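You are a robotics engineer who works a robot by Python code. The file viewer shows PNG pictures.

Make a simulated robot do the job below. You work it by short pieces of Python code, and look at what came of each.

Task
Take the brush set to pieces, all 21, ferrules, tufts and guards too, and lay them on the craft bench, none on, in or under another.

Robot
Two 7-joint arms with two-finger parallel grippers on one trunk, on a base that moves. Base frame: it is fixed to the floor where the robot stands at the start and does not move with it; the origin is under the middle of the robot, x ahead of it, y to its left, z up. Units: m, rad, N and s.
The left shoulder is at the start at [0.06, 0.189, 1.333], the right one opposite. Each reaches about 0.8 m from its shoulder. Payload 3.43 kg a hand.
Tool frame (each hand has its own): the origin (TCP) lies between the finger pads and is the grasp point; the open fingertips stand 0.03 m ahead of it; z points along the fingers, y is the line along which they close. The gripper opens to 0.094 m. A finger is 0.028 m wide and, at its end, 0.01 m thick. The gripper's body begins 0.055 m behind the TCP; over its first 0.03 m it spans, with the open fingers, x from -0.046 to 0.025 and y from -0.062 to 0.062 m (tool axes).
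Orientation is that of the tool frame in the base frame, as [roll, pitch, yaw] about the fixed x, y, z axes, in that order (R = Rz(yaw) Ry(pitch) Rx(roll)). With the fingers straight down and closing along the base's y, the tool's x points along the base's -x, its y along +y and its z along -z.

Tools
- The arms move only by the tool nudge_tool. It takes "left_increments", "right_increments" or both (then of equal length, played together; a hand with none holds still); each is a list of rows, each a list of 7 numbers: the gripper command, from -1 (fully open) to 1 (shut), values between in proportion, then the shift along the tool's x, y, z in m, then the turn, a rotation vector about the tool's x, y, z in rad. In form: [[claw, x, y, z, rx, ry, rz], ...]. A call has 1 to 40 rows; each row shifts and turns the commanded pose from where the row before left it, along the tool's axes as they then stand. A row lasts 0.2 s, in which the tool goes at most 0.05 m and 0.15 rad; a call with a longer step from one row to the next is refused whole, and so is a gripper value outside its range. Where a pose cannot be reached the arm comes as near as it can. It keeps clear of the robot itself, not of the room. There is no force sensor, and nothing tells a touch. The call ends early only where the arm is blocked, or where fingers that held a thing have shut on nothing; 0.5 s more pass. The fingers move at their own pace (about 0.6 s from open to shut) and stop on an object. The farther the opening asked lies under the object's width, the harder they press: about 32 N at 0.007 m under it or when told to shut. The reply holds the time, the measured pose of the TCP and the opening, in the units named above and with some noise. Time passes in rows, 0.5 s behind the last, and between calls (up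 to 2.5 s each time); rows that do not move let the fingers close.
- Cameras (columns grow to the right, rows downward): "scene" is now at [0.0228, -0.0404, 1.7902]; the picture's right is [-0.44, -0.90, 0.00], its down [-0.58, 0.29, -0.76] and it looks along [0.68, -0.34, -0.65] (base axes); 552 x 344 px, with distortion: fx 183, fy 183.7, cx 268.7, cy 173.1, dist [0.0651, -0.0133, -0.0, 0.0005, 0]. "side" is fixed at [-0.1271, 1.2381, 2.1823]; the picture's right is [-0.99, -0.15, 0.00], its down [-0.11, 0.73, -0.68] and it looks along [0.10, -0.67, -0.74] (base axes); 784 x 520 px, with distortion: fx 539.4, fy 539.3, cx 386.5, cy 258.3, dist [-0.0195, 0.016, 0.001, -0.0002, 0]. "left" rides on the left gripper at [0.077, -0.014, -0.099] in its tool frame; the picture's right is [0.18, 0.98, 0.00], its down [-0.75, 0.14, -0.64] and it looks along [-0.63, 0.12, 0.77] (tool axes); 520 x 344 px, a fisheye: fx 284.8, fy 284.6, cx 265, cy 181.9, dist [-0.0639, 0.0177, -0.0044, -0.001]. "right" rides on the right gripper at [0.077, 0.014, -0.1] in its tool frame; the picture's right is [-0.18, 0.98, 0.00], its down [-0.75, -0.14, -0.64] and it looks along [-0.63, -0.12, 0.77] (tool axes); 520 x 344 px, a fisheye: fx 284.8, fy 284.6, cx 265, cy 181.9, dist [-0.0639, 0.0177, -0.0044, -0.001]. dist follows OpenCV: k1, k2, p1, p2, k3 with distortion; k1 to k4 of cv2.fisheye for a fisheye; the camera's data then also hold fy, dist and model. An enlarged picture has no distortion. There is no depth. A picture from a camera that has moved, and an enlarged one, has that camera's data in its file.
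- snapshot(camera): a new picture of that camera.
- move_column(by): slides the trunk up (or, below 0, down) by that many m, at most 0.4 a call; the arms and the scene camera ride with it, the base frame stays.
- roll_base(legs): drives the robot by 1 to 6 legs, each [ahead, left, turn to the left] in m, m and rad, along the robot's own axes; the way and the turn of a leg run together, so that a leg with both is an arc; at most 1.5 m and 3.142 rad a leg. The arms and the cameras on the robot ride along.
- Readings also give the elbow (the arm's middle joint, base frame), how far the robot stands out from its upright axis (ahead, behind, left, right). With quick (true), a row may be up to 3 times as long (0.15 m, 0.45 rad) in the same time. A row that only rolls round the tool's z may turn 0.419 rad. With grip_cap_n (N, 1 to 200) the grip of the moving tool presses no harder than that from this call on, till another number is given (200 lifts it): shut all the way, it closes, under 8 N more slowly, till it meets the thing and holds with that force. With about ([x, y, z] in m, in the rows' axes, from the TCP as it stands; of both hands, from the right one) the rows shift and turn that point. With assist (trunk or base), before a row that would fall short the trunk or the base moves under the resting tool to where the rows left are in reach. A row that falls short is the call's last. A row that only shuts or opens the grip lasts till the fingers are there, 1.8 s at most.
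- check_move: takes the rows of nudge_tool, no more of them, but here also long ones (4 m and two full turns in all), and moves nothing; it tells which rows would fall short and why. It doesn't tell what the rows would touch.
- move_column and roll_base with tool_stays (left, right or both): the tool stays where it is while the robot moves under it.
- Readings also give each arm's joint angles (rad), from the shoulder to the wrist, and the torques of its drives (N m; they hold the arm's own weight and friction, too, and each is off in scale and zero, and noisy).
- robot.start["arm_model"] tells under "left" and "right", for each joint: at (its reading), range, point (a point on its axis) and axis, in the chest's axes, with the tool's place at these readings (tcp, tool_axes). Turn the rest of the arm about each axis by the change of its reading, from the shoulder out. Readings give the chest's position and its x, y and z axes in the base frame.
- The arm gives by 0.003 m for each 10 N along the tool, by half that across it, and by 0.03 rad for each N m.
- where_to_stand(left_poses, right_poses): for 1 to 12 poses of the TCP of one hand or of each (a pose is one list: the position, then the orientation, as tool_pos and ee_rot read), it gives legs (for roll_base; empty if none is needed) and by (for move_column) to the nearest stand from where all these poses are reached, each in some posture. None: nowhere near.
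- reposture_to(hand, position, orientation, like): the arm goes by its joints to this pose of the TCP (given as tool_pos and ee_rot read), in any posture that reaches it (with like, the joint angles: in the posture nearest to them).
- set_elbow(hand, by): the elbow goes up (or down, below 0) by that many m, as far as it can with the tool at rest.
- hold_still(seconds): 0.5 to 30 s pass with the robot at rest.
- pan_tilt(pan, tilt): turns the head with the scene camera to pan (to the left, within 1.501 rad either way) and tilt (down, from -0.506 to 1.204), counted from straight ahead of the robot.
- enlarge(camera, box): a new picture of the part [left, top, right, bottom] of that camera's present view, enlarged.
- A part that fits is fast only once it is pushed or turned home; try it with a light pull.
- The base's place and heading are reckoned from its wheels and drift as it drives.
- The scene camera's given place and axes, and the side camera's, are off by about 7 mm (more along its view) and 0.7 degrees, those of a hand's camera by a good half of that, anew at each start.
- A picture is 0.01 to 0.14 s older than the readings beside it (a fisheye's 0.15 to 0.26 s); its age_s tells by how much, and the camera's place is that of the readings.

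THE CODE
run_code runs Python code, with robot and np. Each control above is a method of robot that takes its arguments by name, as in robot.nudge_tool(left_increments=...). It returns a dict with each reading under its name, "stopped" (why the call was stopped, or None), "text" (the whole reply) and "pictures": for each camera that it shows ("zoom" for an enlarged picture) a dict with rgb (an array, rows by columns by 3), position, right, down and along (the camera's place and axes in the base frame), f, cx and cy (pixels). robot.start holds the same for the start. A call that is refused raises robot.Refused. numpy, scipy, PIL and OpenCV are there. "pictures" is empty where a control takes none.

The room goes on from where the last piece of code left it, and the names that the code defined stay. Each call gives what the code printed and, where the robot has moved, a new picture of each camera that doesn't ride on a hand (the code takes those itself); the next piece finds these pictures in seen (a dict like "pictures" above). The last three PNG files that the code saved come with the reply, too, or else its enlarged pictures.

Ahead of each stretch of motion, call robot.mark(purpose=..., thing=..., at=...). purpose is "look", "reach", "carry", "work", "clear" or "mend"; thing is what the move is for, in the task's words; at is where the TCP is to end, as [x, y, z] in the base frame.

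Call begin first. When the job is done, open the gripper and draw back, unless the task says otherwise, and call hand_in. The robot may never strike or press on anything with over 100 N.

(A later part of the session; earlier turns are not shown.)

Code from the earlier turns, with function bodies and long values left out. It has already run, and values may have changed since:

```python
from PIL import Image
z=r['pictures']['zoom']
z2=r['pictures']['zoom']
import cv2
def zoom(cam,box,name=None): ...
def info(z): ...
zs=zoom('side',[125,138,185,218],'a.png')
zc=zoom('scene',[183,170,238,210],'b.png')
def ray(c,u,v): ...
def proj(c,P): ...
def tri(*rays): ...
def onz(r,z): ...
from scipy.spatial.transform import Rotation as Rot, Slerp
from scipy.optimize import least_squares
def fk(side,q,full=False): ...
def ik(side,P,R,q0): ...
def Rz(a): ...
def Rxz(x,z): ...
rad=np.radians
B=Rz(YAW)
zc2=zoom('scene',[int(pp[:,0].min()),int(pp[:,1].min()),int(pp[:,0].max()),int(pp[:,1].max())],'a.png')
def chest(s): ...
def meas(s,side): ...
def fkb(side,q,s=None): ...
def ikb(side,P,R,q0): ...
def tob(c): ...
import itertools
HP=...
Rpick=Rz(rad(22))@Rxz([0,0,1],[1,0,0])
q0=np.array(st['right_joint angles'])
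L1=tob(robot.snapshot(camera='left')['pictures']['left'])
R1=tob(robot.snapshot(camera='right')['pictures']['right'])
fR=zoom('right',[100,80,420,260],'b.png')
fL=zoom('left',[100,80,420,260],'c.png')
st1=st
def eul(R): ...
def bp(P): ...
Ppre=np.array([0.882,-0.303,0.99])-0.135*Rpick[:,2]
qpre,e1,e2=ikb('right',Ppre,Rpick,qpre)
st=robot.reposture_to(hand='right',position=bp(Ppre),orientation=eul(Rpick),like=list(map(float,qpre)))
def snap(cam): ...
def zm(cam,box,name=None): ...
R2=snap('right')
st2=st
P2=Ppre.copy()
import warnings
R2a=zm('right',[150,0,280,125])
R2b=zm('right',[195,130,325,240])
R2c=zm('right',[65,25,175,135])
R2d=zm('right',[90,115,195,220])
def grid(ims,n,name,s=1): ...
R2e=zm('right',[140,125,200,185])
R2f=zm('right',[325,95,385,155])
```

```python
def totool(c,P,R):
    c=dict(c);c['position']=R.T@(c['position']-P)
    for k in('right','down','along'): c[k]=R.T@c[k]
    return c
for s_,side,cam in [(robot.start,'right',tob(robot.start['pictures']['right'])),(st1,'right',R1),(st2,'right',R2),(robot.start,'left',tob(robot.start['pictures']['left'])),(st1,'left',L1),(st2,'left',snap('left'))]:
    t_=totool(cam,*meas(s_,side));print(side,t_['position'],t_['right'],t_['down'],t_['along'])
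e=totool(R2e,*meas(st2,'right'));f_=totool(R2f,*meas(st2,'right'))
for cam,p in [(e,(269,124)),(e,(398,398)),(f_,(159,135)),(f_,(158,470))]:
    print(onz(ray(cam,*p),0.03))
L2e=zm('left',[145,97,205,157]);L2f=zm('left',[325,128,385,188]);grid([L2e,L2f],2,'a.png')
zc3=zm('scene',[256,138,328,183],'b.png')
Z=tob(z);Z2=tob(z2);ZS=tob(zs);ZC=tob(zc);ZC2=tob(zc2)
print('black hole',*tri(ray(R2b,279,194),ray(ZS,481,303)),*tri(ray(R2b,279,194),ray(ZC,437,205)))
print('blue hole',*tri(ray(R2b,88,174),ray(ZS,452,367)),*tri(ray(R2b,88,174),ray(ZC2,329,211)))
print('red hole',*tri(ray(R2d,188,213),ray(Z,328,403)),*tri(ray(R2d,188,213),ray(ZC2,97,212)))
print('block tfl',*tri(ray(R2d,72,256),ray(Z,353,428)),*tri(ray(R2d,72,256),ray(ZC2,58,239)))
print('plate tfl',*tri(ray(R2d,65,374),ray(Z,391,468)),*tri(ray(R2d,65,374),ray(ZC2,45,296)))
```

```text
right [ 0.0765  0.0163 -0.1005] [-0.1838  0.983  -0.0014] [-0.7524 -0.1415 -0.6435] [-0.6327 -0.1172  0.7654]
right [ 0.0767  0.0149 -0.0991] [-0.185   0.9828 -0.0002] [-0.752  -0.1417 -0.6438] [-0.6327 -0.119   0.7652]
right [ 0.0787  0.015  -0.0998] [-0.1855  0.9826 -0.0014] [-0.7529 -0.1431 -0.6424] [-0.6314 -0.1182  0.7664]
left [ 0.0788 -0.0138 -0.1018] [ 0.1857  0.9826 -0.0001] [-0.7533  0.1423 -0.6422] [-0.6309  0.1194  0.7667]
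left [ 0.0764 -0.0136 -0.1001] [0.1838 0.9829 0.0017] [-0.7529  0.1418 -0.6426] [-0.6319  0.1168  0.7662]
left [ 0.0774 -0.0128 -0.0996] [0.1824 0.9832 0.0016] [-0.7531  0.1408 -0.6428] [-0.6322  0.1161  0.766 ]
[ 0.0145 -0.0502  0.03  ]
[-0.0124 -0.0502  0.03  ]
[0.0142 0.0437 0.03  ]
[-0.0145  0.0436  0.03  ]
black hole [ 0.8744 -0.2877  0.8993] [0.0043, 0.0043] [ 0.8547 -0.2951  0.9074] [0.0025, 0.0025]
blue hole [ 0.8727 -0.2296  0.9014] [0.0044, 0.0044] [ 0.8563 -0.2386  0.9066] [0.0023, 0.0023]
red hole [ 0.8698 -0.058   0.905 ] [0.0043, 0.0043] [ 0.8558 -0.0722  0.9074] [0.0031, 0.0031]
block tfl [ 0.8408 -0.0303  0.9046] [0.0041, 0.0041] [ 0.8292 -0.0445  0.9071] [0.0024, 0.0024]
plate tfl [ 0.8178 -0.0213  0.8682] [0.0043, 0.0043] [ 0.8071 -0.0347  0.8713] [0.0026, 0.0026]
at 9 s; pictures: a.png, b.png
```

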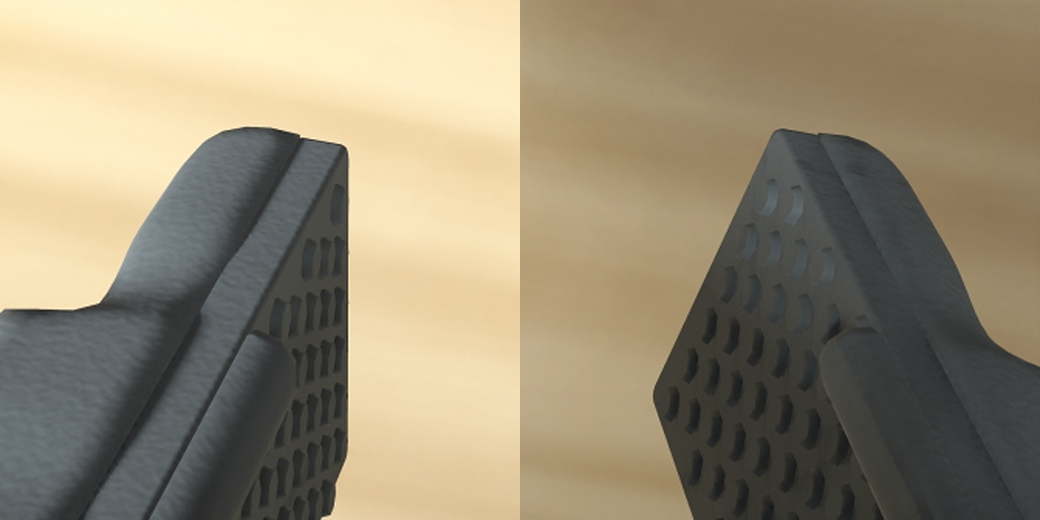

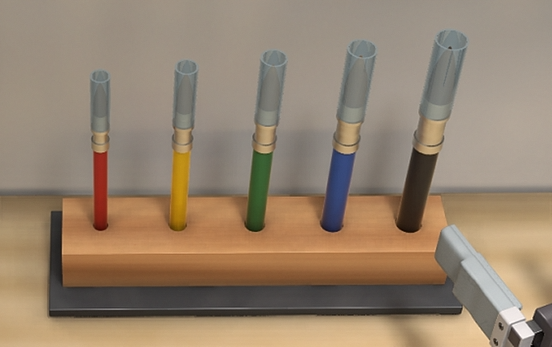

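```python
S2=zm('side',[175,125,265,215],'a.png')
C2=zm('scene',[305,160,365,205]);C2b=zm('scene',[200,180,260,220])
grid([C2,C2b],2,'b.png')
L2=snap('left');L2a=zm('left',[50,170,210,290],'c.png')
```

```text
at 9 s; pictures: a.png, b.png, c.png
```

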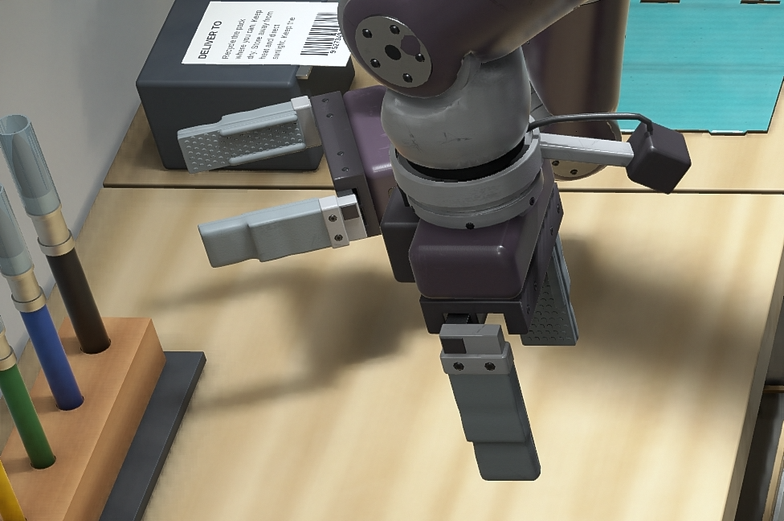

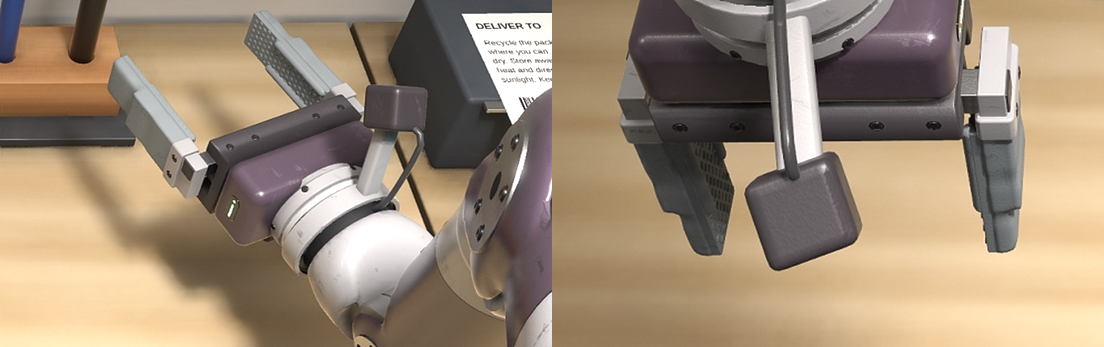

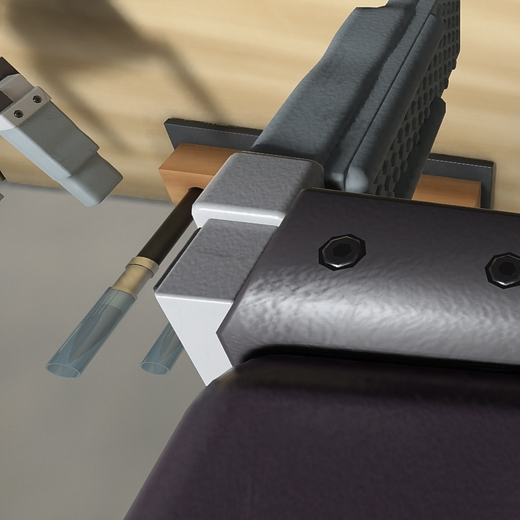

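```python
def corr(c,e):
    c=dict(c);M=np.stack([c['right'],c['down'],c['along']],1)
    c['position']=c['position']+M@e[:3];M=M@Rot.from_rotvec(e[3:]).as_matrix()
    c['right'],c['down'],c['along']=M.T
    return c
def pj(c,P):
    d=np.asarray(P)-c['position'];zz=d@c['along'];return np.stack([c['cx']+c['f']*(d@c['right'])/zz,c['cy']+c['f']*(d@c['down'])/zz],-1)
OBS=[]
def ob(camname,shot,c,**k):
    for n,p in k.items(): OBS.append((camname,shot,c,n,np.array(p,float)))
ob('side','s',Z,h0=(328,403),tfl=(353,428),tbl=(286,428),bfl=(365,458),pfl=(391,468),tfr=(447,210),pfr=(486,234),bfr=(458,241))
ob('side','s',ZS,t0=(267,370),t1=(298,287),t2=(329,208),t3=(358,131),t4=(388,56),h1=(388,503),h2=(421,434),h3=(452,367),h4=(481,303),tfr=(543,274),pfr=(604,312))
ob('scene','c2',zc3,t0=(100,76),t1=(186,66),t2=(274,57),t3=(362,47),t4=(452,38),h0=(101,225.5),h1=(179,225.5),h2=(255,225),h3=(332,225),h4=(409,224.5),tfl=(61,254),tbl=(63,197),bfl=(62,286),pfl=(49,311),tbr=(445,197))
ob('right','r2',R2b,h4=(278,192),h3=(87,173),tfr=(346,282),tbr=(417,138),bfr=(366,389),pbr=(484,198))
ob('right','r2',R2d,tfl=(72,256),tbl=(191,166),bfl=(130,335),pfl=(65,374),h0=(188,212))
ob('right','r2',R2c,t0=(153,240),t1=(233,200),t2=(331,154),t3=(458,93))
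ob('left','l2',L2a,pfr=(165,122),tfr=(159,168),bfr=(183,143),t4=(64,370),t3=(155,368),pfl=(493,167))
FIX=[] # (camname,shot,cam,point,pixel)
w=0.0137
def tp(P,R,p): return P+R@np.array(p)
FIX+= [('side','s',S2,tp(P2,Rpick,[w,.047,.03]),(178,137)),('side','s',S2,tp(P2,Rpick,[-w,.047,.03]),(190,173)),
 ('scene','c2',C2,tp(P2,Rpick,[w,.047,.03]),(253,14)),('scene','c2',C2,tp(P2,Rpick,[-w,.047,.03]),(243,45)),('scene','c2',C2,tp(P2,Rpick,[w,-.047,.03]),(128,56))]
def nomcam(side,c):
    s=1 if side=='right' else -1
    M=np.array([[-0.184*s,0.983,0],[-0.7528,-0.1415*s,-0.6428],[-0.6319,-0.118*s,0.766]]).T
    U,_,V=np.linalg.svd(M);M=U@V
    c=dict(c);c['position']=np.array([0.0772,0.0143*s,-0.0997]);c['right'],c['down'],c['along']=M.T
    return c
for cam,y,a_,b_ in[(R2e,-.047,(269,124),(398,398)),(R2f,.047,(159,135),(158,470))]:
    FIX+=[('right',None,nomcam('right',cam),np.array([w,y,.03]),a_),('right',None,nomcam('right',cam),np.array([-w,y,.03]),b_)]
for cam,y,a_,b_ in[(L2e,-.047,(348,146),(348,462)),(L2f,.047,(256,127),(132,397))]:
    FIX+=[('left',None,nomcam('left',cam),np.array([w,y,.03]),a_),('left',None,nomcam('left',cam),np.array([-w,y,.03]),b_)]
    print(onz(ray(nomcam('left',cam),*a_),.03),onz(ray(nomcam('left',cam),*b_),.03))
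def BA(verbose=True):
    cams=['side','scene','right','left'];pri={'side':[.009,.009,.012,.012,.012,.012],'scene':[.006,.006,.009,.01,.01,.01],'right':[.003,.003,.004,.006,.006,.006]};pri['left']=pri['right']
    shots=sorted({o[1] for o in OBS}|{o[1] for o in FIX if o[1]});names=sorted({o[3] for o in OBS})
    X0=[]
    for n in names:
        rs=[ray(o[2],*o[4]) for o in OBS if o[3]==n]
        X0.append(tri(*rs)[0] if len({o[1] for o in OBS if o[3]==n})>1 else onz(rs[0],0.865))
    def un(x):
        return dict(zip(cams,x[:24].reshape(4,6))),dict(zip(shots,x[24:24+6*len(shots)].reshape(-1,6))),dict(zip(names,x[24+6*len(shots):].reshape(-1,3)))
    def f(x):
        E,Sx,X=un(x);res=[]
        for cn,sh,c,n,p in OBS: res+=list((pj(corr(c,E[cn]+Sx[sh]),X[n])-p)/1.2)
        for cn,sh,c,P,p in FIX: res+=list((pj(corr(c,E[cn]+(Sx[sh] if sh else 0)),P)-p)/(2.5 if sh else 5))
        for cn in cams: res+=list(E[cn]/pri[cn])
        for sh in shots: res+=list(Sx[sh]/[.0007,.0007,.0007,.0012,.0012,.0012])
        for g in (['tfl','tbl','tfr','tbr','h0','h1','h2','h3','h4'],['bfl','bfr','pfl','pfr','pbr']):
            zz=np.array([X[n][2] for n in g]);res+=list((zz-zz.mean())/.0002)
        for a_,b_ in [('tfl','bfl'),('tfr','bfr')]: res+=list((X[a_]-X[b_])[:2]/.0002)
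        for i in range(5): res+=list((X['t%d'%i]-X['h%d'%i])[:2]/.001)
        return np.array(res)
    s=least_squares(f,np.r_[np.zeros(24+6*len(shots)),np.ravel(X0)],x_scale=0.001,loss='soft_l1')
    E,Sx,X=un(s.x);sd=un(np.sqrt(np.diag(np.linalg.inv(s.jac.T@s.jac))))
    if verbose:
        print('cost',s.cost,len(s.fun)-len(s.x))
        for k in E: print(k,E[k])
        for k in X: print(k,X[k],sd[2][k])
        rr=s.fun[:2*(len(OBS)+len(FIX))].reshape(-1,2)
        for o,r_ in zip(OBS+FIX,rr):
            if np.abs(r_).max()>1.5: print('res',o[0],o[1],o[3],r_)
    return E,Sx,X
E,Sx,X=BA()
```

```text
[ 0.0106 -0.0437  0.03  ] [-0.0168 -0.0438  0.03  ]
[0.0102 0.0492 0.03  ] [-0.0169  0.0493  0.03  ]
cost 24.38938839950165 107
side [-0.0033 -0.0036  0.0043  0.0023  0.0086  0.0047]
scene [ 0.0067  0.0029 -0.0042  0.0075 -0.0031  0.0058]
right [ 0.0032 -0.0017 -0.0017 -0.0038  0.0038 -0.0007]
left [-0.0021 -0.0023 -0.0038  0.0018  0.0007 -0.0042]
bfl [ 0.8322 -0.047   0.8716] [0.0016 0.0013 0.0015]
bfr [ 0.8317 -0.326   0.8716] [0.0011 0.0007 0.0015]
h0 [ 0.8601 -0.075   0.9074] [0.0015 0.0013 0.0013]
h1 [ 0.8609 -0.1317  0.9073] [0.0015 0.0012 0.0013]
h2 [ 0.8601 -0.1871  0.9073] [0.0013 0.0011 0.0013]
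h3 [ 0.8595 -0.2426  0.9074] [0.0012 0.0008 0.0013]
h4 [ 0.8594 -0.2986  0.9074] [0.0012 0.0008 0.0013]
pbr [ 0.9076 -0.3363  0.8715] [0.0015 0.001  0.0015]
pfl [ 0.81   -0.0378  0.8715] [0.0016 0.0013 0.0015]
pfr [ 0.8085 -0.3351  0.8715] [0.0013 0.0012 0.0015]
t0 [ 0.86   -0.0755  1.0483] [0.0015 0.0013 0.0011]
t1 [ 0.8605 -0.1314  1.0557] [0.0013 0.0012 0.0011]
t2 [ 0.8602 -0.1872  1.0623] [0.0012 0.001  0.001 ]
t3 [ 0.8604 -0.2432  1.0694] [0.0011 0.0009 0.0009]
t4 [ 0.8593 -0.2987  1.077 ] [0.0013 0.001  0.0012]
tbl [ 0.8869 -0.0474  0.9073] [0.0017 0.0015 0.0013]
tbr [ 0.8858 -0.3268  0.9074] [0.0014 0.0009 0.0013]
tfl [ 0.8322 -0.047   0.9073] [0.0016 0.0013 0.0013]
tfr [ 0.8317 -0.3261  0.9073] [0.0011 0.0007 0.0013]
res scene c2 tbl [-0.3595  1.8015]
res scene c2 tbr [-2.0297  0.3808]
res right r2 tfl [-1.533  -0.2489]
res right None [-0.0137  0.047   0.03  ] [-0.3286 -2.9517]
at 9 s; pictures: none, as the robot has not moved
```

```python
def cc(name,c,shot=None): return corr(c,E[name]+(Sx[shot] if shot else 0))
def ortho(c,O,ex,ey,xr,yr,ppm=4,tick=10):
    xs=np.arange(xr[0],xr[1],1/ppm);ys=np.arange(yr[1],yr[0],-1/ppm)
    G=np.array(O)+xs[None,:,None]*1e-3*np.array(ex)+ys[:,None,None]*1e-3*np.array(ey)
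    uv=(pj(c,G.reshape(-1,3)) if 'model' not in c else proj(c,G.reshape(-1,3))).reshape(len(ys),len(xs),2).astype(np.float32)
    im=cv2.remap(np.ascontiguousarray(c['rgb']),uv[...,0],uv[...,1],cv2.INTER_CUBIC)
    for y in range(int(np.ceil(yr[0]/tick))*tick,int(yr[1]),tick):
        r_=int(round((yr[1]-y)*ppm));im[r_%len(ys),::4]=(255,0,0);cv2.putText(im,str(y),(0,r_-1),0,0.35,(255,255,0),1)
    for x in range(int(np.ceil(xr[0]/tick))*tick,int(xr[1]),tick):
        c_=int(round((x-xr[0])*ppm));im[::4,c_]=(255,0,0);cv2.putText(im,str(x),(c_+1,10),0,0.35,(255,255,0),1)
    return im
Rw=zm('right',[60,0,290,180])
ims=[]
for i in range(5):
    c_=cc('right',R2a if i>=3 else R2c,'r2');O=np.r_[X['h%d'%i][:2],0];d=O-c_['position'];d[2]=0;d/=np.linalg.norm(d)
    ims.append(ortho(c_,O,[d[1],-d[0],0],[0,0,1],(-20,20),(960,1085),5))
grid(ims,5,'a.png')
c_=cc('right',R2d,'r2');o,d=ray(c_,83,391);print('plate bottom',o+d*np.linalg.norm((X['pfl']-o)[:2])/np.linalg.norm(d[:2]))
R2g=zm('right',[90,170,135,215]);R2h=zm('right',[285,160,335,210]);grid([R2g,R2h],2,'b.png')
```

```text
plate bottom [ 0.8109 -0.0381  0.8623]
at 9 s; pictures: a.png, b.png
```

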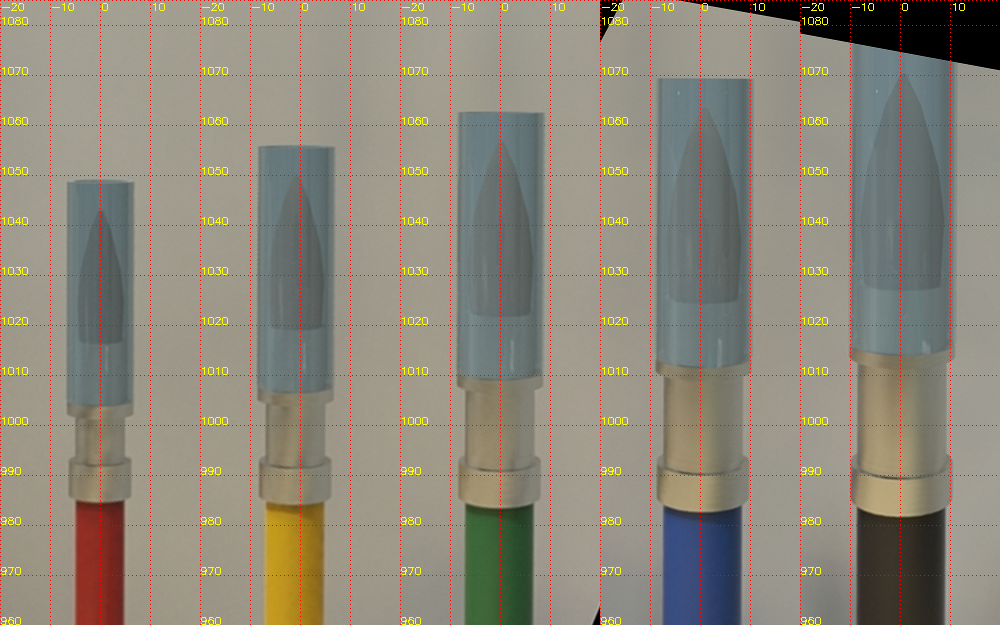

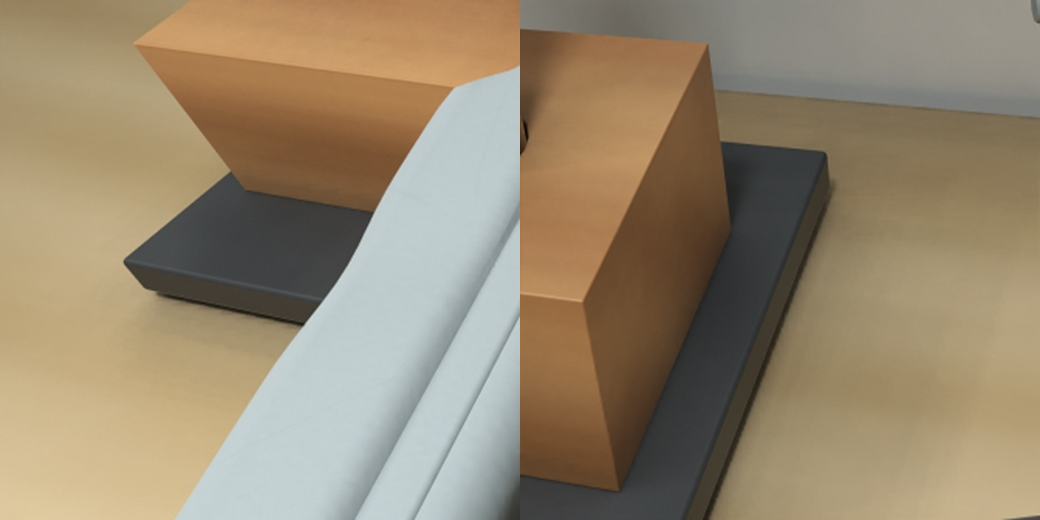

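```python
RAD=np.array([5,6,7,8,9])*1e-3
Rdown=Rxz([-1,0,0],[0,0,-1])
pl=(meas(st1,'left')[0]+meas(st2,'left')[0]+fkb('left',st1['left_joint angles'],st1)[0]+fkb('left',st2['left_joint angles'],st2)[0])/4
CMD={'right':[P2.copy(),Rpick.copy(),0.094],'left':[pl,meas(st2,'left')[1],0.094]}
def gv(o): return float(np.clip(1-2*o/0.094,-1,1))
def W(P=None,R=None,o=None,v=0.2,t=None,wv=0.68): return dict(P=P,R=R,o=o,v=v,t=t,wv=wv)
def plan(side,wps,sm=0.4,start=None):
    P,R,o=start or CMD[side];dt=0.01
    qs=[Rot.from_matrix(R).as_quat()];Ps=[P];os=[o]
    for w_ in wps:
        P1=P if w_['P'] is None else np.array(w_['P'],float);R1_=R if w_['R'] is None else w_['R'];o1=o if w_['o'] is None else w_['o']
        rv=Rot.from_matrix(R.T@R1_).as_rotvec()
        T=max(np.linalg.norm(P1-P)/w_['v'],np.linalg.norm(rv)/w_['wv'],w_['t'] or 0,dt);n=int(np.ceil(T/dt))
        for s in np.arange(1,n+1)/n:
            Ps.append(P+(P1-P)*s);os.append(o+(o1-o)*s);q=(Rot.from_matrix(R)*Rot.from_rotvec(rv*s)).as_quat()
            qs.append(q if q@qs[-1]>0 else -q)
        P,R,o=P1,R1_,o1
    A=np.c_[np.array(Ps),np.array(qs),os];k=max(int(sm/dt),1)
    A=np.vstack([[A[0]]*(k-1),A,[A[-1]]*(k-1)]) if k>1 else A
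    A=np.stack([np.convolve(A[:,j],np.ones(k)/k,'valid') for j in range(8)],1)
    n=int(np.ceil((len(A)-1)*dt/0.2-1e-6));idx=np.linspace(0,len(A)-1,n+1)[1:]
    A=np.stack([np.interp(idx,np.arange(len(A)),A[:,j]) for j in range(8)],1)
    return [[a_[:3],Rot.from_quat(a_[3:7]).as_matrix(),a_[7]] for a_ in A]
def rows(side,poses):
    P,R,_=CMD[side];out=[]
    for P1,R1_,o in poses:
        out.append([gv(o)]+list(map(float,R.T@(P1-P)))+list(map(float,Rot.from_matrix(R.T@R1_).as_rotvec())));P,R=P1,R1_
    return out
LOG=[]
def rep(sides=('left','right')):
    for s_ in sides:
        p,R=meas(st,s_);print(' ',s_,'t',st['time'],'cmd',CMD[s_][0],'err mm',np.round((p-CMD[s_][0])*1e3,1),'rot',np.round(Rot.from_matrix(R@CMD[s_][1].T).as_rotvec(),3),'open',st[s_+'_opening'],'q',st[s_+'_joint angles'],'tq',st[s_+'_joint torques'])
def run(left=None,right=None,check=False,quiet=False,**kw):
    global st
    pl_={k:list(v) for k,v in(('left',left),('right',right)) if v}
    n=max(len(v) for v in pl_.values())
    for v in pl_.values(): v+= [v[-1]]*(n-len(v))
    args={k+'_increments':rows(k,v) for k,v in pl_.items()}
    if check: print(n,'rows',robot.check_move(**args)['text']);return
    st=robot.nudge_tool(**args,**kw)
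    for k,v in pl_.items(): CMD[k]=[v[-1][0].copy(),v[-1][1].copy(),v[-1][2]]
    LOG.append(({k:v for k,v in st.items() if k!='pictures'},{k:list(v) for k,v in CMD.items()}))
    if not quiet: rep(tuple(pl_))
    if st['stopped']: print(st['text']);raise RuntimeError(st['stopped'])
BR=[np.array([0.8602-0.0002*i,-0.0752-0.0559*i,0.955]) for i in range(5)]
Pg=BR[4]-0.022*Rpick[:,2]
p_=plan('right',[W(Pg-0.035*Rpick[:,2],o=0.042,v=0.15),W(Pg,v=0.07)])
run(right=p_,check=True)
run(right=p_);print(st['text'],st['pictures'].keys())
R3=snap('right');R3a=zm('right',[150,0,370,230]);R3b=zm('right',[215,130,325,240]);P3=Pg.copy()
grid([R3a,R3b],2,'a.png');S3=zm('side',[135,140,215,205],'b.png')
```

```text
7 rows every row is in reach
  right t 10.8 cmd [ 0.839 -0.307  0.955] err mm [ 0.6  0.1 -1.8] rot [0.004 0.003 0.007] open 0.0429 q [0.271, 1.349, 0.426, 0.834, -0.733, -1.159, -2.793] tq [-0.4, -18.05, -9.92, -3.52, 0.47, -1.13, -0.03]
time: 10.8
left_tool_pos: [0.457, 0.1026, 1.1792]
left_ee_rot: [3.14, -0.002, -3.007]
left_opening: 0.0942
left_joint angles: [-0.283, 0.04, -0.021, 2.194, 0.0, 0.929, 0.283]
left_joint torques: [0.07, -6.3, -5.32, -4.8, 0.05, 0.02, 0.0]
left_elbow: [0.2213, 0.139, 1.5198]
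right_tool_pos: [0.8732, -0.1917, 0.9532]
right_ee_rot: [-1.88, -1.566, -0.736]
right_opening: 0.0429
right_joint angles: [0.271, 1.349, 0.426, 0.834, -0.733, -1.159, -2.793]
right_joint torques: [-0.4, -18.05, -9.92, -3.52, 0.47, -1.13, -0.03]
right_elbow: [0.5263, -0.2685, 1.1705]
right joints allow a turn about the tool's z of: [5.76, -0.175]
trunk travel left (down, up): [-0.775, 0.215]
robot x, y, heading: [0.1425, -0.0496, 0.13]
stands out: [0.745, 0.252, 0.269, 0.371]
chest position: [0.1454, -0.0505, 1.2036]
chest axes: [[0.9911, 0.1333, -0.0019], [-0.1333, 0.9911, 0.0005], [0.0019, -0.0002, 1.0]]
head pan, tilt: [0.0, 0.848] dict_keys([])
at 11 s; pictures: scene, side, a.png, b.png
```

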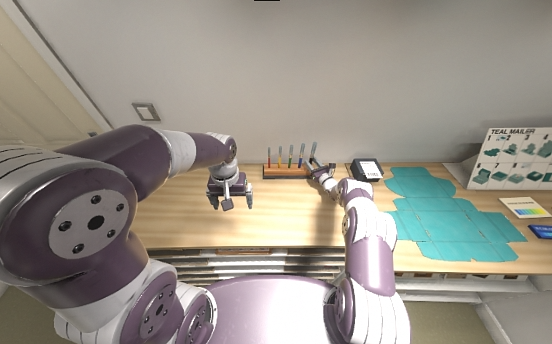

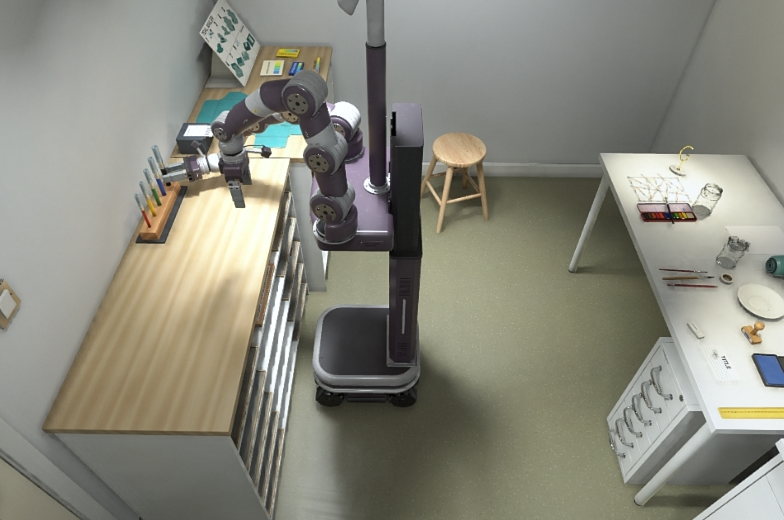

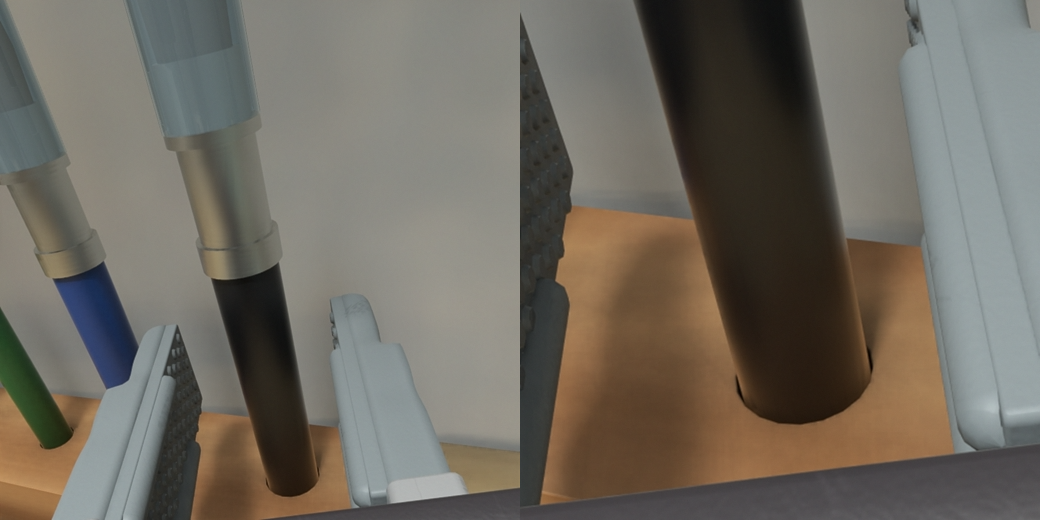

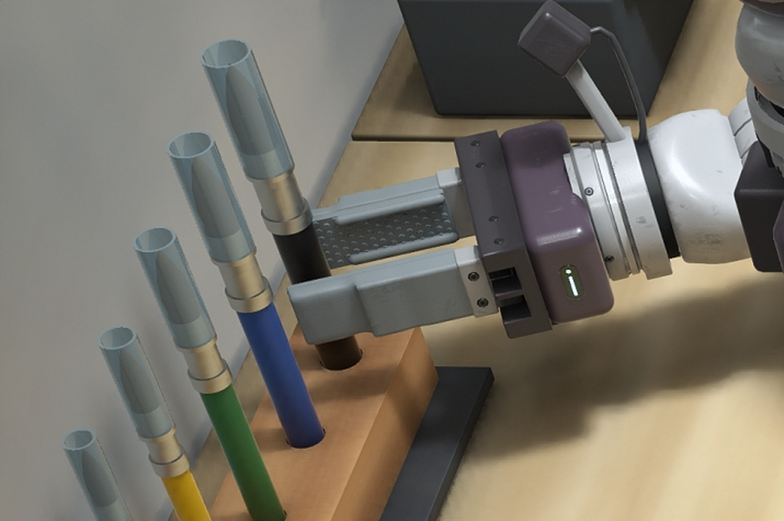

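```python
def tc(side,c): return corr(nomcam(side,c),E[side])
def cyl(c,e1,e2,r_):
    ns=[]
    for e_,o_ in((e1,e2),(e2,e1)):
        n=np.cross(ray(c,*e_[0])[1],ray(c,*e_[1])[1]);n/=np.linalg.norm(n)
        if n@ray(c,*o_[0])[1]<0:n=-n
        ns.append(n)
    return ns
def cyl_at(c,e1,e2,r_,x):
    ns=cyl(c,e1,e2,r_);A=np.array(ns+[[1,0,0]]);o=c['position']
    return np.linalg.solve(A,[ns[0]@o+r_,ns[1]@o+r_,x])
c_=tc('right',R3b)
for x in(0,-0.04): print(cyl_at(c_,[(115,0),(221,380)],[(282,0),(349,365)],0.009,x))
ob('right','r3',R3b,h4=(284.5,376));ob('right','r3',R3a,h2=(57,436))
FIX+=[('right',None,nomcam('right',R3a),np.array([w,-.0215,.03]),(177,325)),('right',None,nomcam('right',R3b),np.array([-w,-.0215,.03]),(53,175))]
E,Sx,X=BA()
c3=cc('right',R3a,'r3')
def toolpose_from_cam(side,c):
    n=nomcam(side,c);M=np.stack([c['right'],c['down'],c['along']],1);Mn=np.stack([n['right'],n['down'],n['along']],1)
    R=M@Mn.T;return c['position']-R@n['position'],R
print(toolpose_from_cam('right',R3a)[0],meas(st,'right')[0],fkb('right',st['right_joint angles'])[0])
Pt,Rt=toolpose_from_cam('right',corr(R3a,Sx['r3']));print('in tool',Rt.T@(X['h4']-Pt),Rt.T@(X['t4']-Pt))
grid([ortho(tc('right',R3a),[0,0,0.022],[0,1,0],[1,0,0],(-35,35),(-55,80),5)],1,'a.png')
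```

```text
[0.     0.0012 0.0279]
[-0.04    0.0012  0.0283]
cost 26.81052682925546 115
side [-0.0036 -0.0027  0.0027  0.0022  0.0086  0.0059]
scene [ 0.0062  0.0032 -0.0048  0.0084 -0.0029  0.0066]
right [ 0.0033 -0.0018 -0.0017 -0.0045  0.0037 -0.0003]
left [-0.0021 -0.0025 -0.0039  0.0008  0.001  -0.0044]
bfl [ 0.833  -0.0467  0.8717] [0.0014 0.0013 0.0012]
bfr [ 0.8323 -0.326   0.8716] [0.001  0.0006 0.0012]
h0 [ 0.8609 -0.0748  0.9075] [0.0013 0.0013 0.0011]
h1 [ 0.8617 -0.1316  0.9074] [0.0014 0.0011 0.0011]
h2 [ 0.8614 -0.1874  0.9074] [0.0011 0.001  0.0011]
h3 [ 0.8601 -0.2425  0.9075] [0.0011 0.0008 0.0011]
h4 [ 0.86   -0.2985  0.9075] [0.001  0.0006 0.0011]
pbr [ 0.9081 -0.3363  0.8716] [0.0014 0.0008 0.0012]
pfl [ 0.8107 -0.0375  0.8715] [0.0014 0.0013 0.0012]
pfr [ 0.8091 -0.335   0.8716] [0.0012 0.0011 0.0012]
t0 [ 0.8608 -0.0753  1.0485] [0.0012 0.0013 0.001 ]
t1 [ 0.8612 -0.1314  1.0559] [0.0011 0.0011 0.0009]
t2 [ 0.8609 -0.1872  1.0625] [0.001  0.001  0.0008]
t3 [ 0.861  -0.2432  1.0695] [0.001  0.0008 0.0007]
t4 [ 0.8598 -0.2987  1.0772] [0.0012 0.0009 0.0011]
tbl [ 0.8876 -0.0471  0.9074] [0.0015 0.0014 0.0011]
tbr [ 0.8864 -0.3268  0.9075] [0.0013 0.0007 0.0011]
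tfl [ 0.833  -0.0467  0.9073] [0.0014 0.0013 0.0011]
tfr [ 0.8323 -0.326   0.9074] [0.001  0.0006 0.0011]
res scene c2 tbl [-0.3967  1.9089]
res scene c2 tbr [-2.1253  0.3587]
res right None [-0.0137  0.047   0.03  ] [-0.4492 -3.0108]
[ 0.8397 -0.3052  0.9545] [ 0.8396 -0.307   0.9532] [ 0.839  -0.307   0.9567]
in tool [-0.0466  0.0019  0.0221] [0.1231 0.0013 0.0219]
at 11 s; pictures: a.png
```

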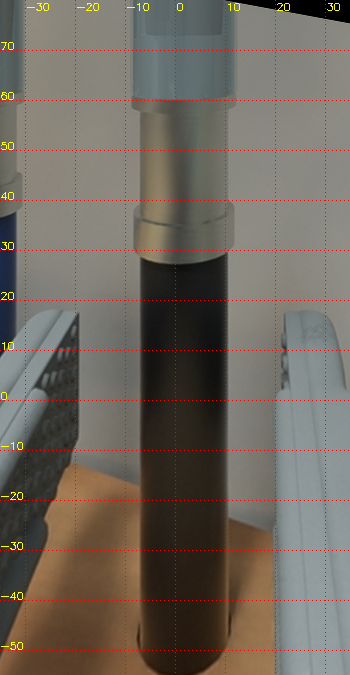

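```python
def force(side,s,s0):
    q=s[side+'_joint angles'];P,R,pts,ax=fk(side,q,True)
    J=np.cross(ax,P+0.023*R[:,2]-pts);dtq=np.array(s[side+'_joint torques'])-np.array(s0[side+'_joint torques'])
    wt=np.array([1,.7,1,1,2,2,2.])
    return np.round(np.linalg.lstsq(J*wt[:,None],dtq*wt,rcond=None)[0],1)
Pg=Pg+0.0012*Rpick[:,1]
run(right=[[Pg,Rpick,0.03],[Pg,Rpick,0.0]]);s0=st
robot.mark(purpose='work',thing='black brush',at=bp(Pg+[0,0,0.05]))
run(right=plan('right',[W(Pg+[0,0,0.008],v=0.015)],sm=0.2));print(force('right',st,s0))
R4a=zm('right',[150,0,370,230]);S4=zm('side',[135,140,215,205],'b.png')
grid([ortho(tc('right',k),[0,0,0.022],[0,1,0],[1,0,0],(-35,35),(-65,80),5) for k in (R3a,R4a)],2,'a.png')
```

```text
right t 11.5 cmd [ 0.8395 -0.3082  0.955 ] err mm [-0.1  0.8 -0.5] rot [0.004 0.004 0.002] open 0.0165 q [0.272, 1.347, 0.426, 0.834, -0.73, -1.155, -2.791] tq [-0.05, -17.68, -9.54, -3.27, 0.39, -1.02, -0.01]
  right t 12.6 cmd [ 0.8395 -0.3082  0.963 ] err mm [ 0.1  0.3 -0.1] rot [0.004 0.005 0.   ] open 0.0165 q [0.272, 1.314, 0.436, 0.857, -0.731, -1.155, -2.791] tq [0.0, -17.6, -10.65, -4.1, 0.47, -1.25, 0.01]
[1.3 0.  0.9]
at 13 s; pictures: scene, side, b.png, a.png
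```

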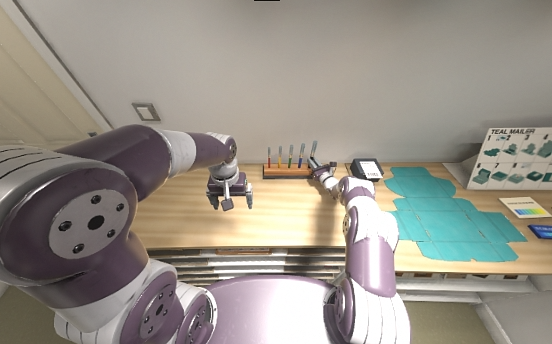

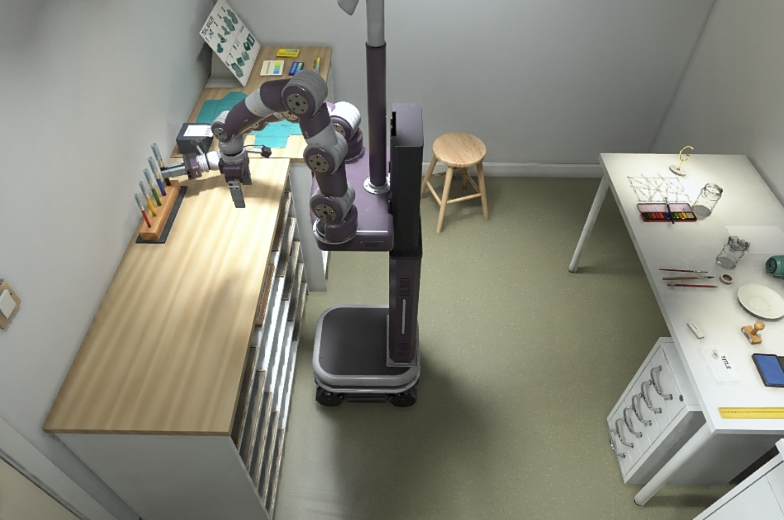

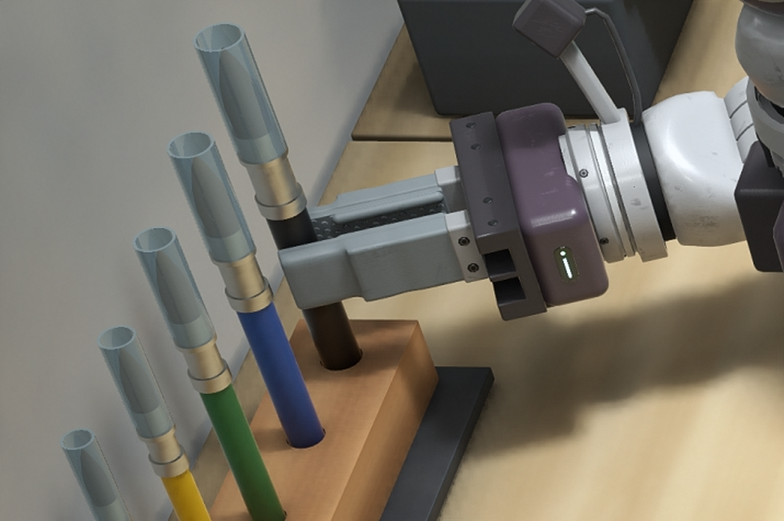

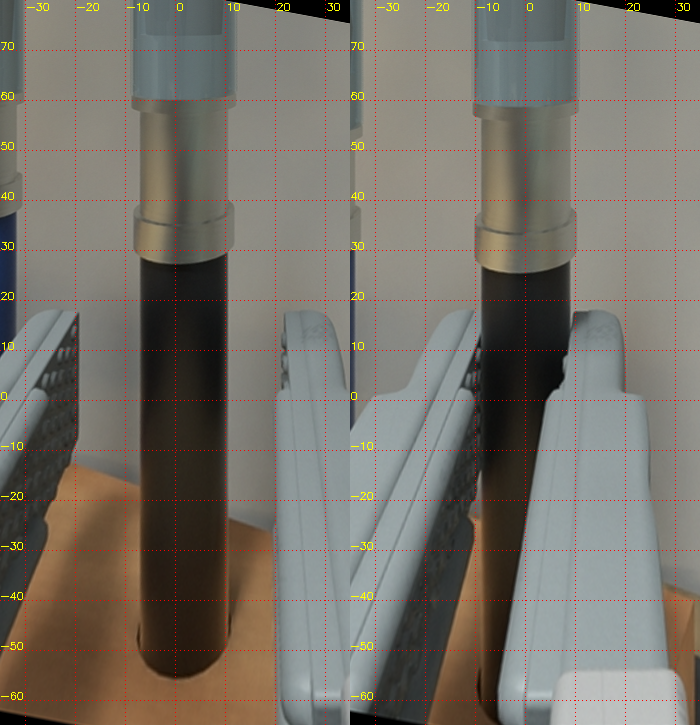

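```python
ZB=0.863
def hboxes(o,side):
    s=1 if side=='right' else -1;h=o/2
    return [((-.046,-.062,-.085),(.025,.062,-.055)),((-.055,-.064,-.12),(.03,.064,-.085)),((-.042,-.042,-.245),(.042,.042,-.12)),((.062,.014*s-.02,-.135),(.108,.014*s+.02,-.088)),
      ((-.014,h,0.005),(.014,h+.01,.03)),((-.014,-h-.01,0.005),(.014,-h,.03)),((-.015,h,-.055),(.015,h+.018,.005)),((-.015,-h-.018,-.055),(.015,-h,.005))]
def bpts(bx,step=0.012):
    out=[]
    for lo,hi in bx:
        g=[np.linspace(a_,b_,max(2,int((b_-a_)/step)+1)) for a_,b_ in zip(lo,hi)]
        out.append(np.array(np.meshgrid(*g)).reshape(3,-1).T)
    return np.vstack(out)
def sdf(pts,bx):
    m=9
    for lo,hi in bx:
        d=np.maximum(np.array(lo)-pts,pts-np.array(hi));m=min(m,(np.linalg.norm(np.maximum(d,0),axis=1)+np.minimum(d.max(1),0)).min())
    return m
INRACK=[0,1,2,3]
def clear(left=None,right=None,brush=None):
    n=max(len(left or []),len(right or []));out=[]
    env=[((0.832,-0.327,0.86),(0.888,-0.047,0.908)),((0.809,-0.337,0.86),(0.91,-0.037,0.872)),((0.93,-1,0),(1,1,2)),((0.79,-0.66,0.86),(0.93,-0.52,0.96))]+[((BR[i][0]-.011,BR[i][1]-.011,0.9),(BR[i][0]+.011,BR[i][1]+.011,1.05+.007*i)) for i in INRACK]
    for k in range(n):
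        L_=left[min(k,len(left)-1)] if left else CMD['left'];R_=right[min(k,len(right)-1)] if right else CMD['right']
        pr=R_[0]+bpts(hboxes(max(R_[2],.017),'right'))@R_[1].T
        lb=hboxes(max(L_[2],.02),'left')
        row=[sdf(pr,env),pr[:,2].min()-ZB,sdf((pr-L_[0])@L_[1],lb)]
        if brush:
            pb=R_[0]+bpts([((-.085,-.01,.012),(brush,.01,.032))],0.005)@R_[1].T
            row+=[sdf(pb,env),pb[:,2].min()-ZB,sdf((pb-L_[0])@L_[1],lb)]
        out.append(row)
    out=np.array(out)*1e3
    for nm,col in zip(['H-env','H-bench','H-P','brush-env','brush-bench','brush-P'],out.T): print(nm,np.round(col).astype(int))
Rhold=Rxz([1,0,0],[0,1,0]);Phold=np.array([0.55,-0.02,0.965])
def lift_path(Pg,Rp):
    Rm=Slerp([0,1],Rot.from_matrix([Rp,Rhold]))(0.16).as_matrix()
    return plan('right',[W(Pg+[0,0,0.055],v=0.07),W(Pg+[-0.07,0.012,0.06],Rm,v=0.2),W(Phold,Rhold,v=0.2)])
pr=lift_path(Pg,Rpick)
pl_=plan('left',[W(t=2.0),W([0.60,0.03,1.09],Rdown,o=0.06,v=0.11),W([0.645,0.002,1.03],Rdown,o=0.045,v=0.1)])
clear(pl_,pr,0.125);run(left=pl_,right=pr,check=True)
```

```text
H-env [ 26  26  26  25  23  37  55  64  80 100 118 133 132 136 144 153 159 158 160 162 162 162 162 162]
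H-bench [48 58 72 84 92 94 94 90 85 80 75 70 65 60 55 51 47 42 39 38 38 38 38 38]
H-P [389 385 380 375 365 352 339 322 300 278 253 224 193 166 144 117  94  78  67  62  58  60  64  66]
brush-env [-22 -17  -3   9  16  23  46  46  46  47  55  63  75  88 103 118 136 151 157 160 160 160 160 160]
brush-bench [18 28 42 54 61 62 62 60 58 57 58 59 62 65 70 75 80 86 90 92 92 92 92 92]
brush-P [455 452 449 445 436 424 411 389 362 334 304 268 227 189 156 127 104  90  80  68  54  40  31  28]
24 rows every row is in reach
at 13 s; pictures: scene, side
```

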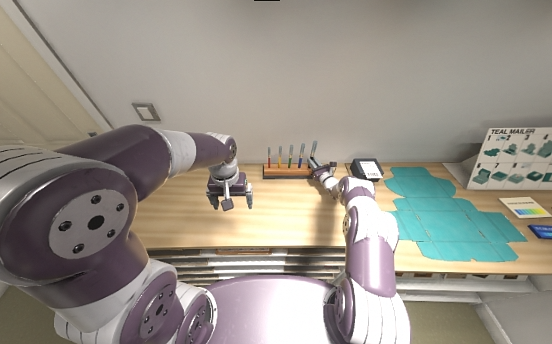

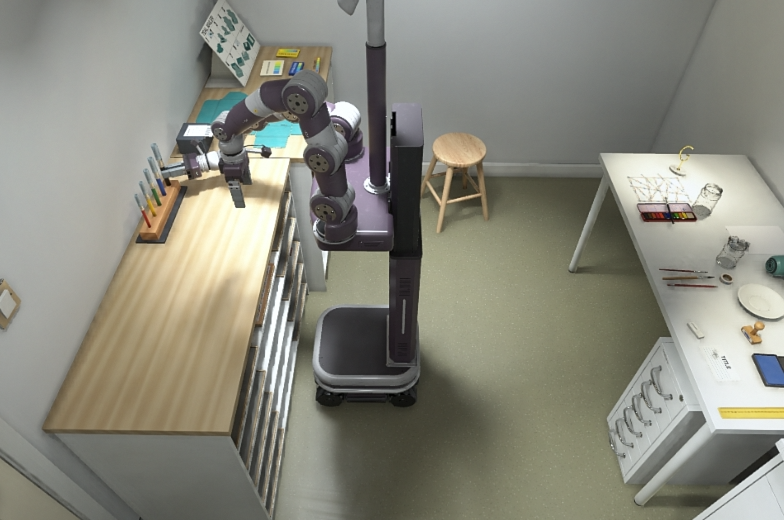

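```python
robot.mark(purpose='carry',thing='black brush',at=bp(Phold))
run(left=pl_,right=pr)
L5=snap('left');R5=snap('right');grid([L5,R5],2,'a.png')
L5a=zm('left',[150,0,380,240]);R5a=zm('right',[150,0,370,230]);grid([L5a,R5a],2,'b.png')
SIDE=tob(robot.start['pictures']['side'])
def zat(cam,P,half,name=None):
    c_=corr(snap(cam),E[cam]);u,v=proj(c_,P)[0];asp={'side':784/520,'scene':552/347}.get(cam,1)
    H_,W_=c_['rgb'].shape[:2]
    return zm(cam,[max(0,u-half*asp),max(0,v-half),min(W_,u+half*asp),min(H_,v+half)],name)
S5=zat('side',[0.59,0,0.975],36,'c.png');st5=st
```

```text
left t 18.4 cmd [0.645 0.002 1.03 ] err mm [0.2 0.3 0.8] rot [0.003 0.    0.001] open 0.0461 q [-0.258, 0.759, 0.042, 1.557, -0.005, 0.782, 0.262] tq [-0.02, -14.35, -8.27, -4.26, 0.02, 0.0, 0.01]
  right t 18.4 cmd [ 0.55  -0.02   0.965] err mm [ 1.8  1.1 -0.5] rot [-0.001 -0.004 -0.002] open 0.0165 q [-0.094, 1.101, 0.511, 1.447, -1.477, -1.562, -1.492] tq [-0.37, -14.61, -7.49, -0.92, 0.12, -1.31, -0.04]
at 18 s; pictures: scene, side, a.png, b.png, c.png
```

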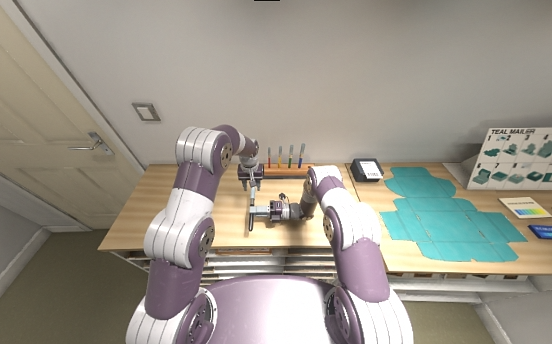

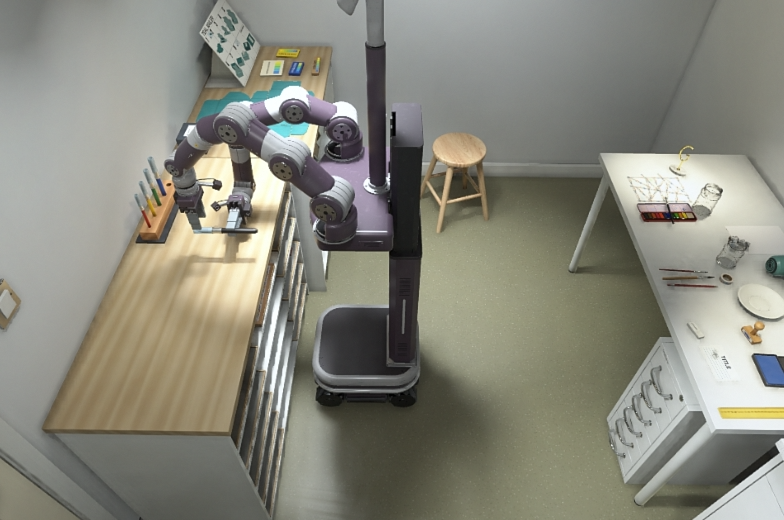

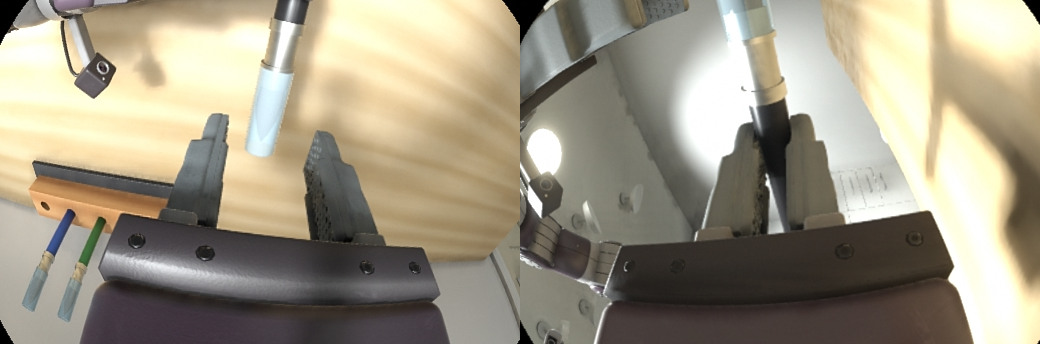

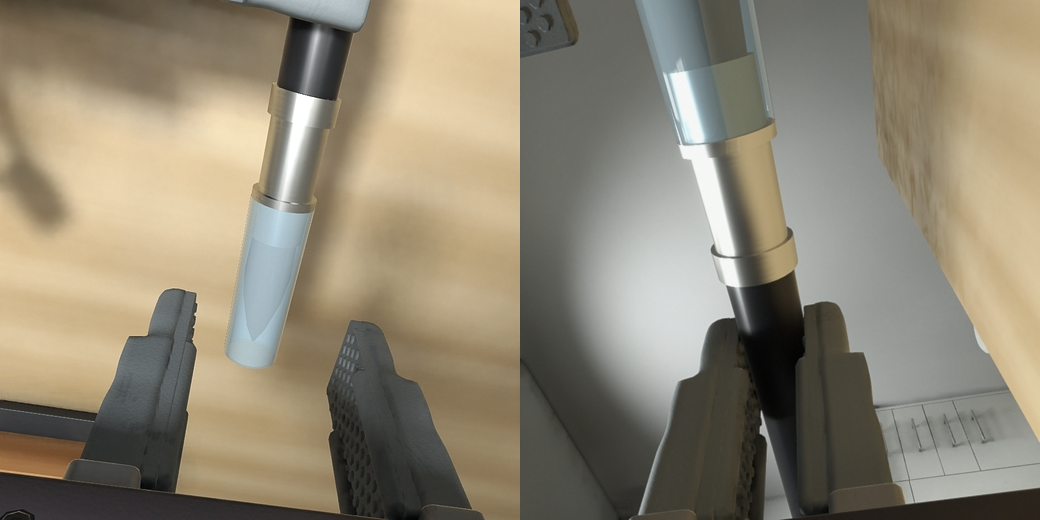

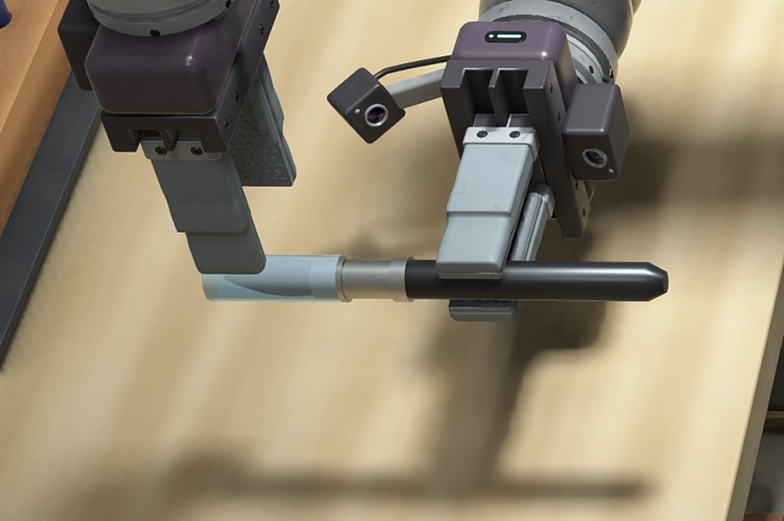

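```python
def wc(side,c,pose=None):
    P,R=(pose or CMD[side])[:2];c=tc(side,c)
    c['position']=P+R@c['position']
    for k in('right','down','along'): c[k]=R@c[k]
    return c
def top(c,z=None,ur=(540,700),vr=(-25,25),ppm=6): return ortho(c,[0,0,Phold[2] if z is None else z],[1,0,0],[0,1,0],ur,vr,ppm)
def sidev(c,v=0.002,ur=(540,700),zr=(940,990),ppm=6): return ortho(c,[0,v,0],[1,0,0],[0,0,1],ur,zr,ppm)
grid([top(wc('left',L5a)),sidev(wc('right',R5a)),top(cc('side',S5))],1,'a.png')
L5b=zm('left',[15,150,125,330],'b.png')
print(toolpose_from_cam('left',L5a)[0],toolpose_from_cam('right',R5a)[0])
```

```text
[0.6458 0.0021 1.0303] [ 0.5504 -0.0179  0.9664]
at 18 s; pictures: a.png, b.png
```

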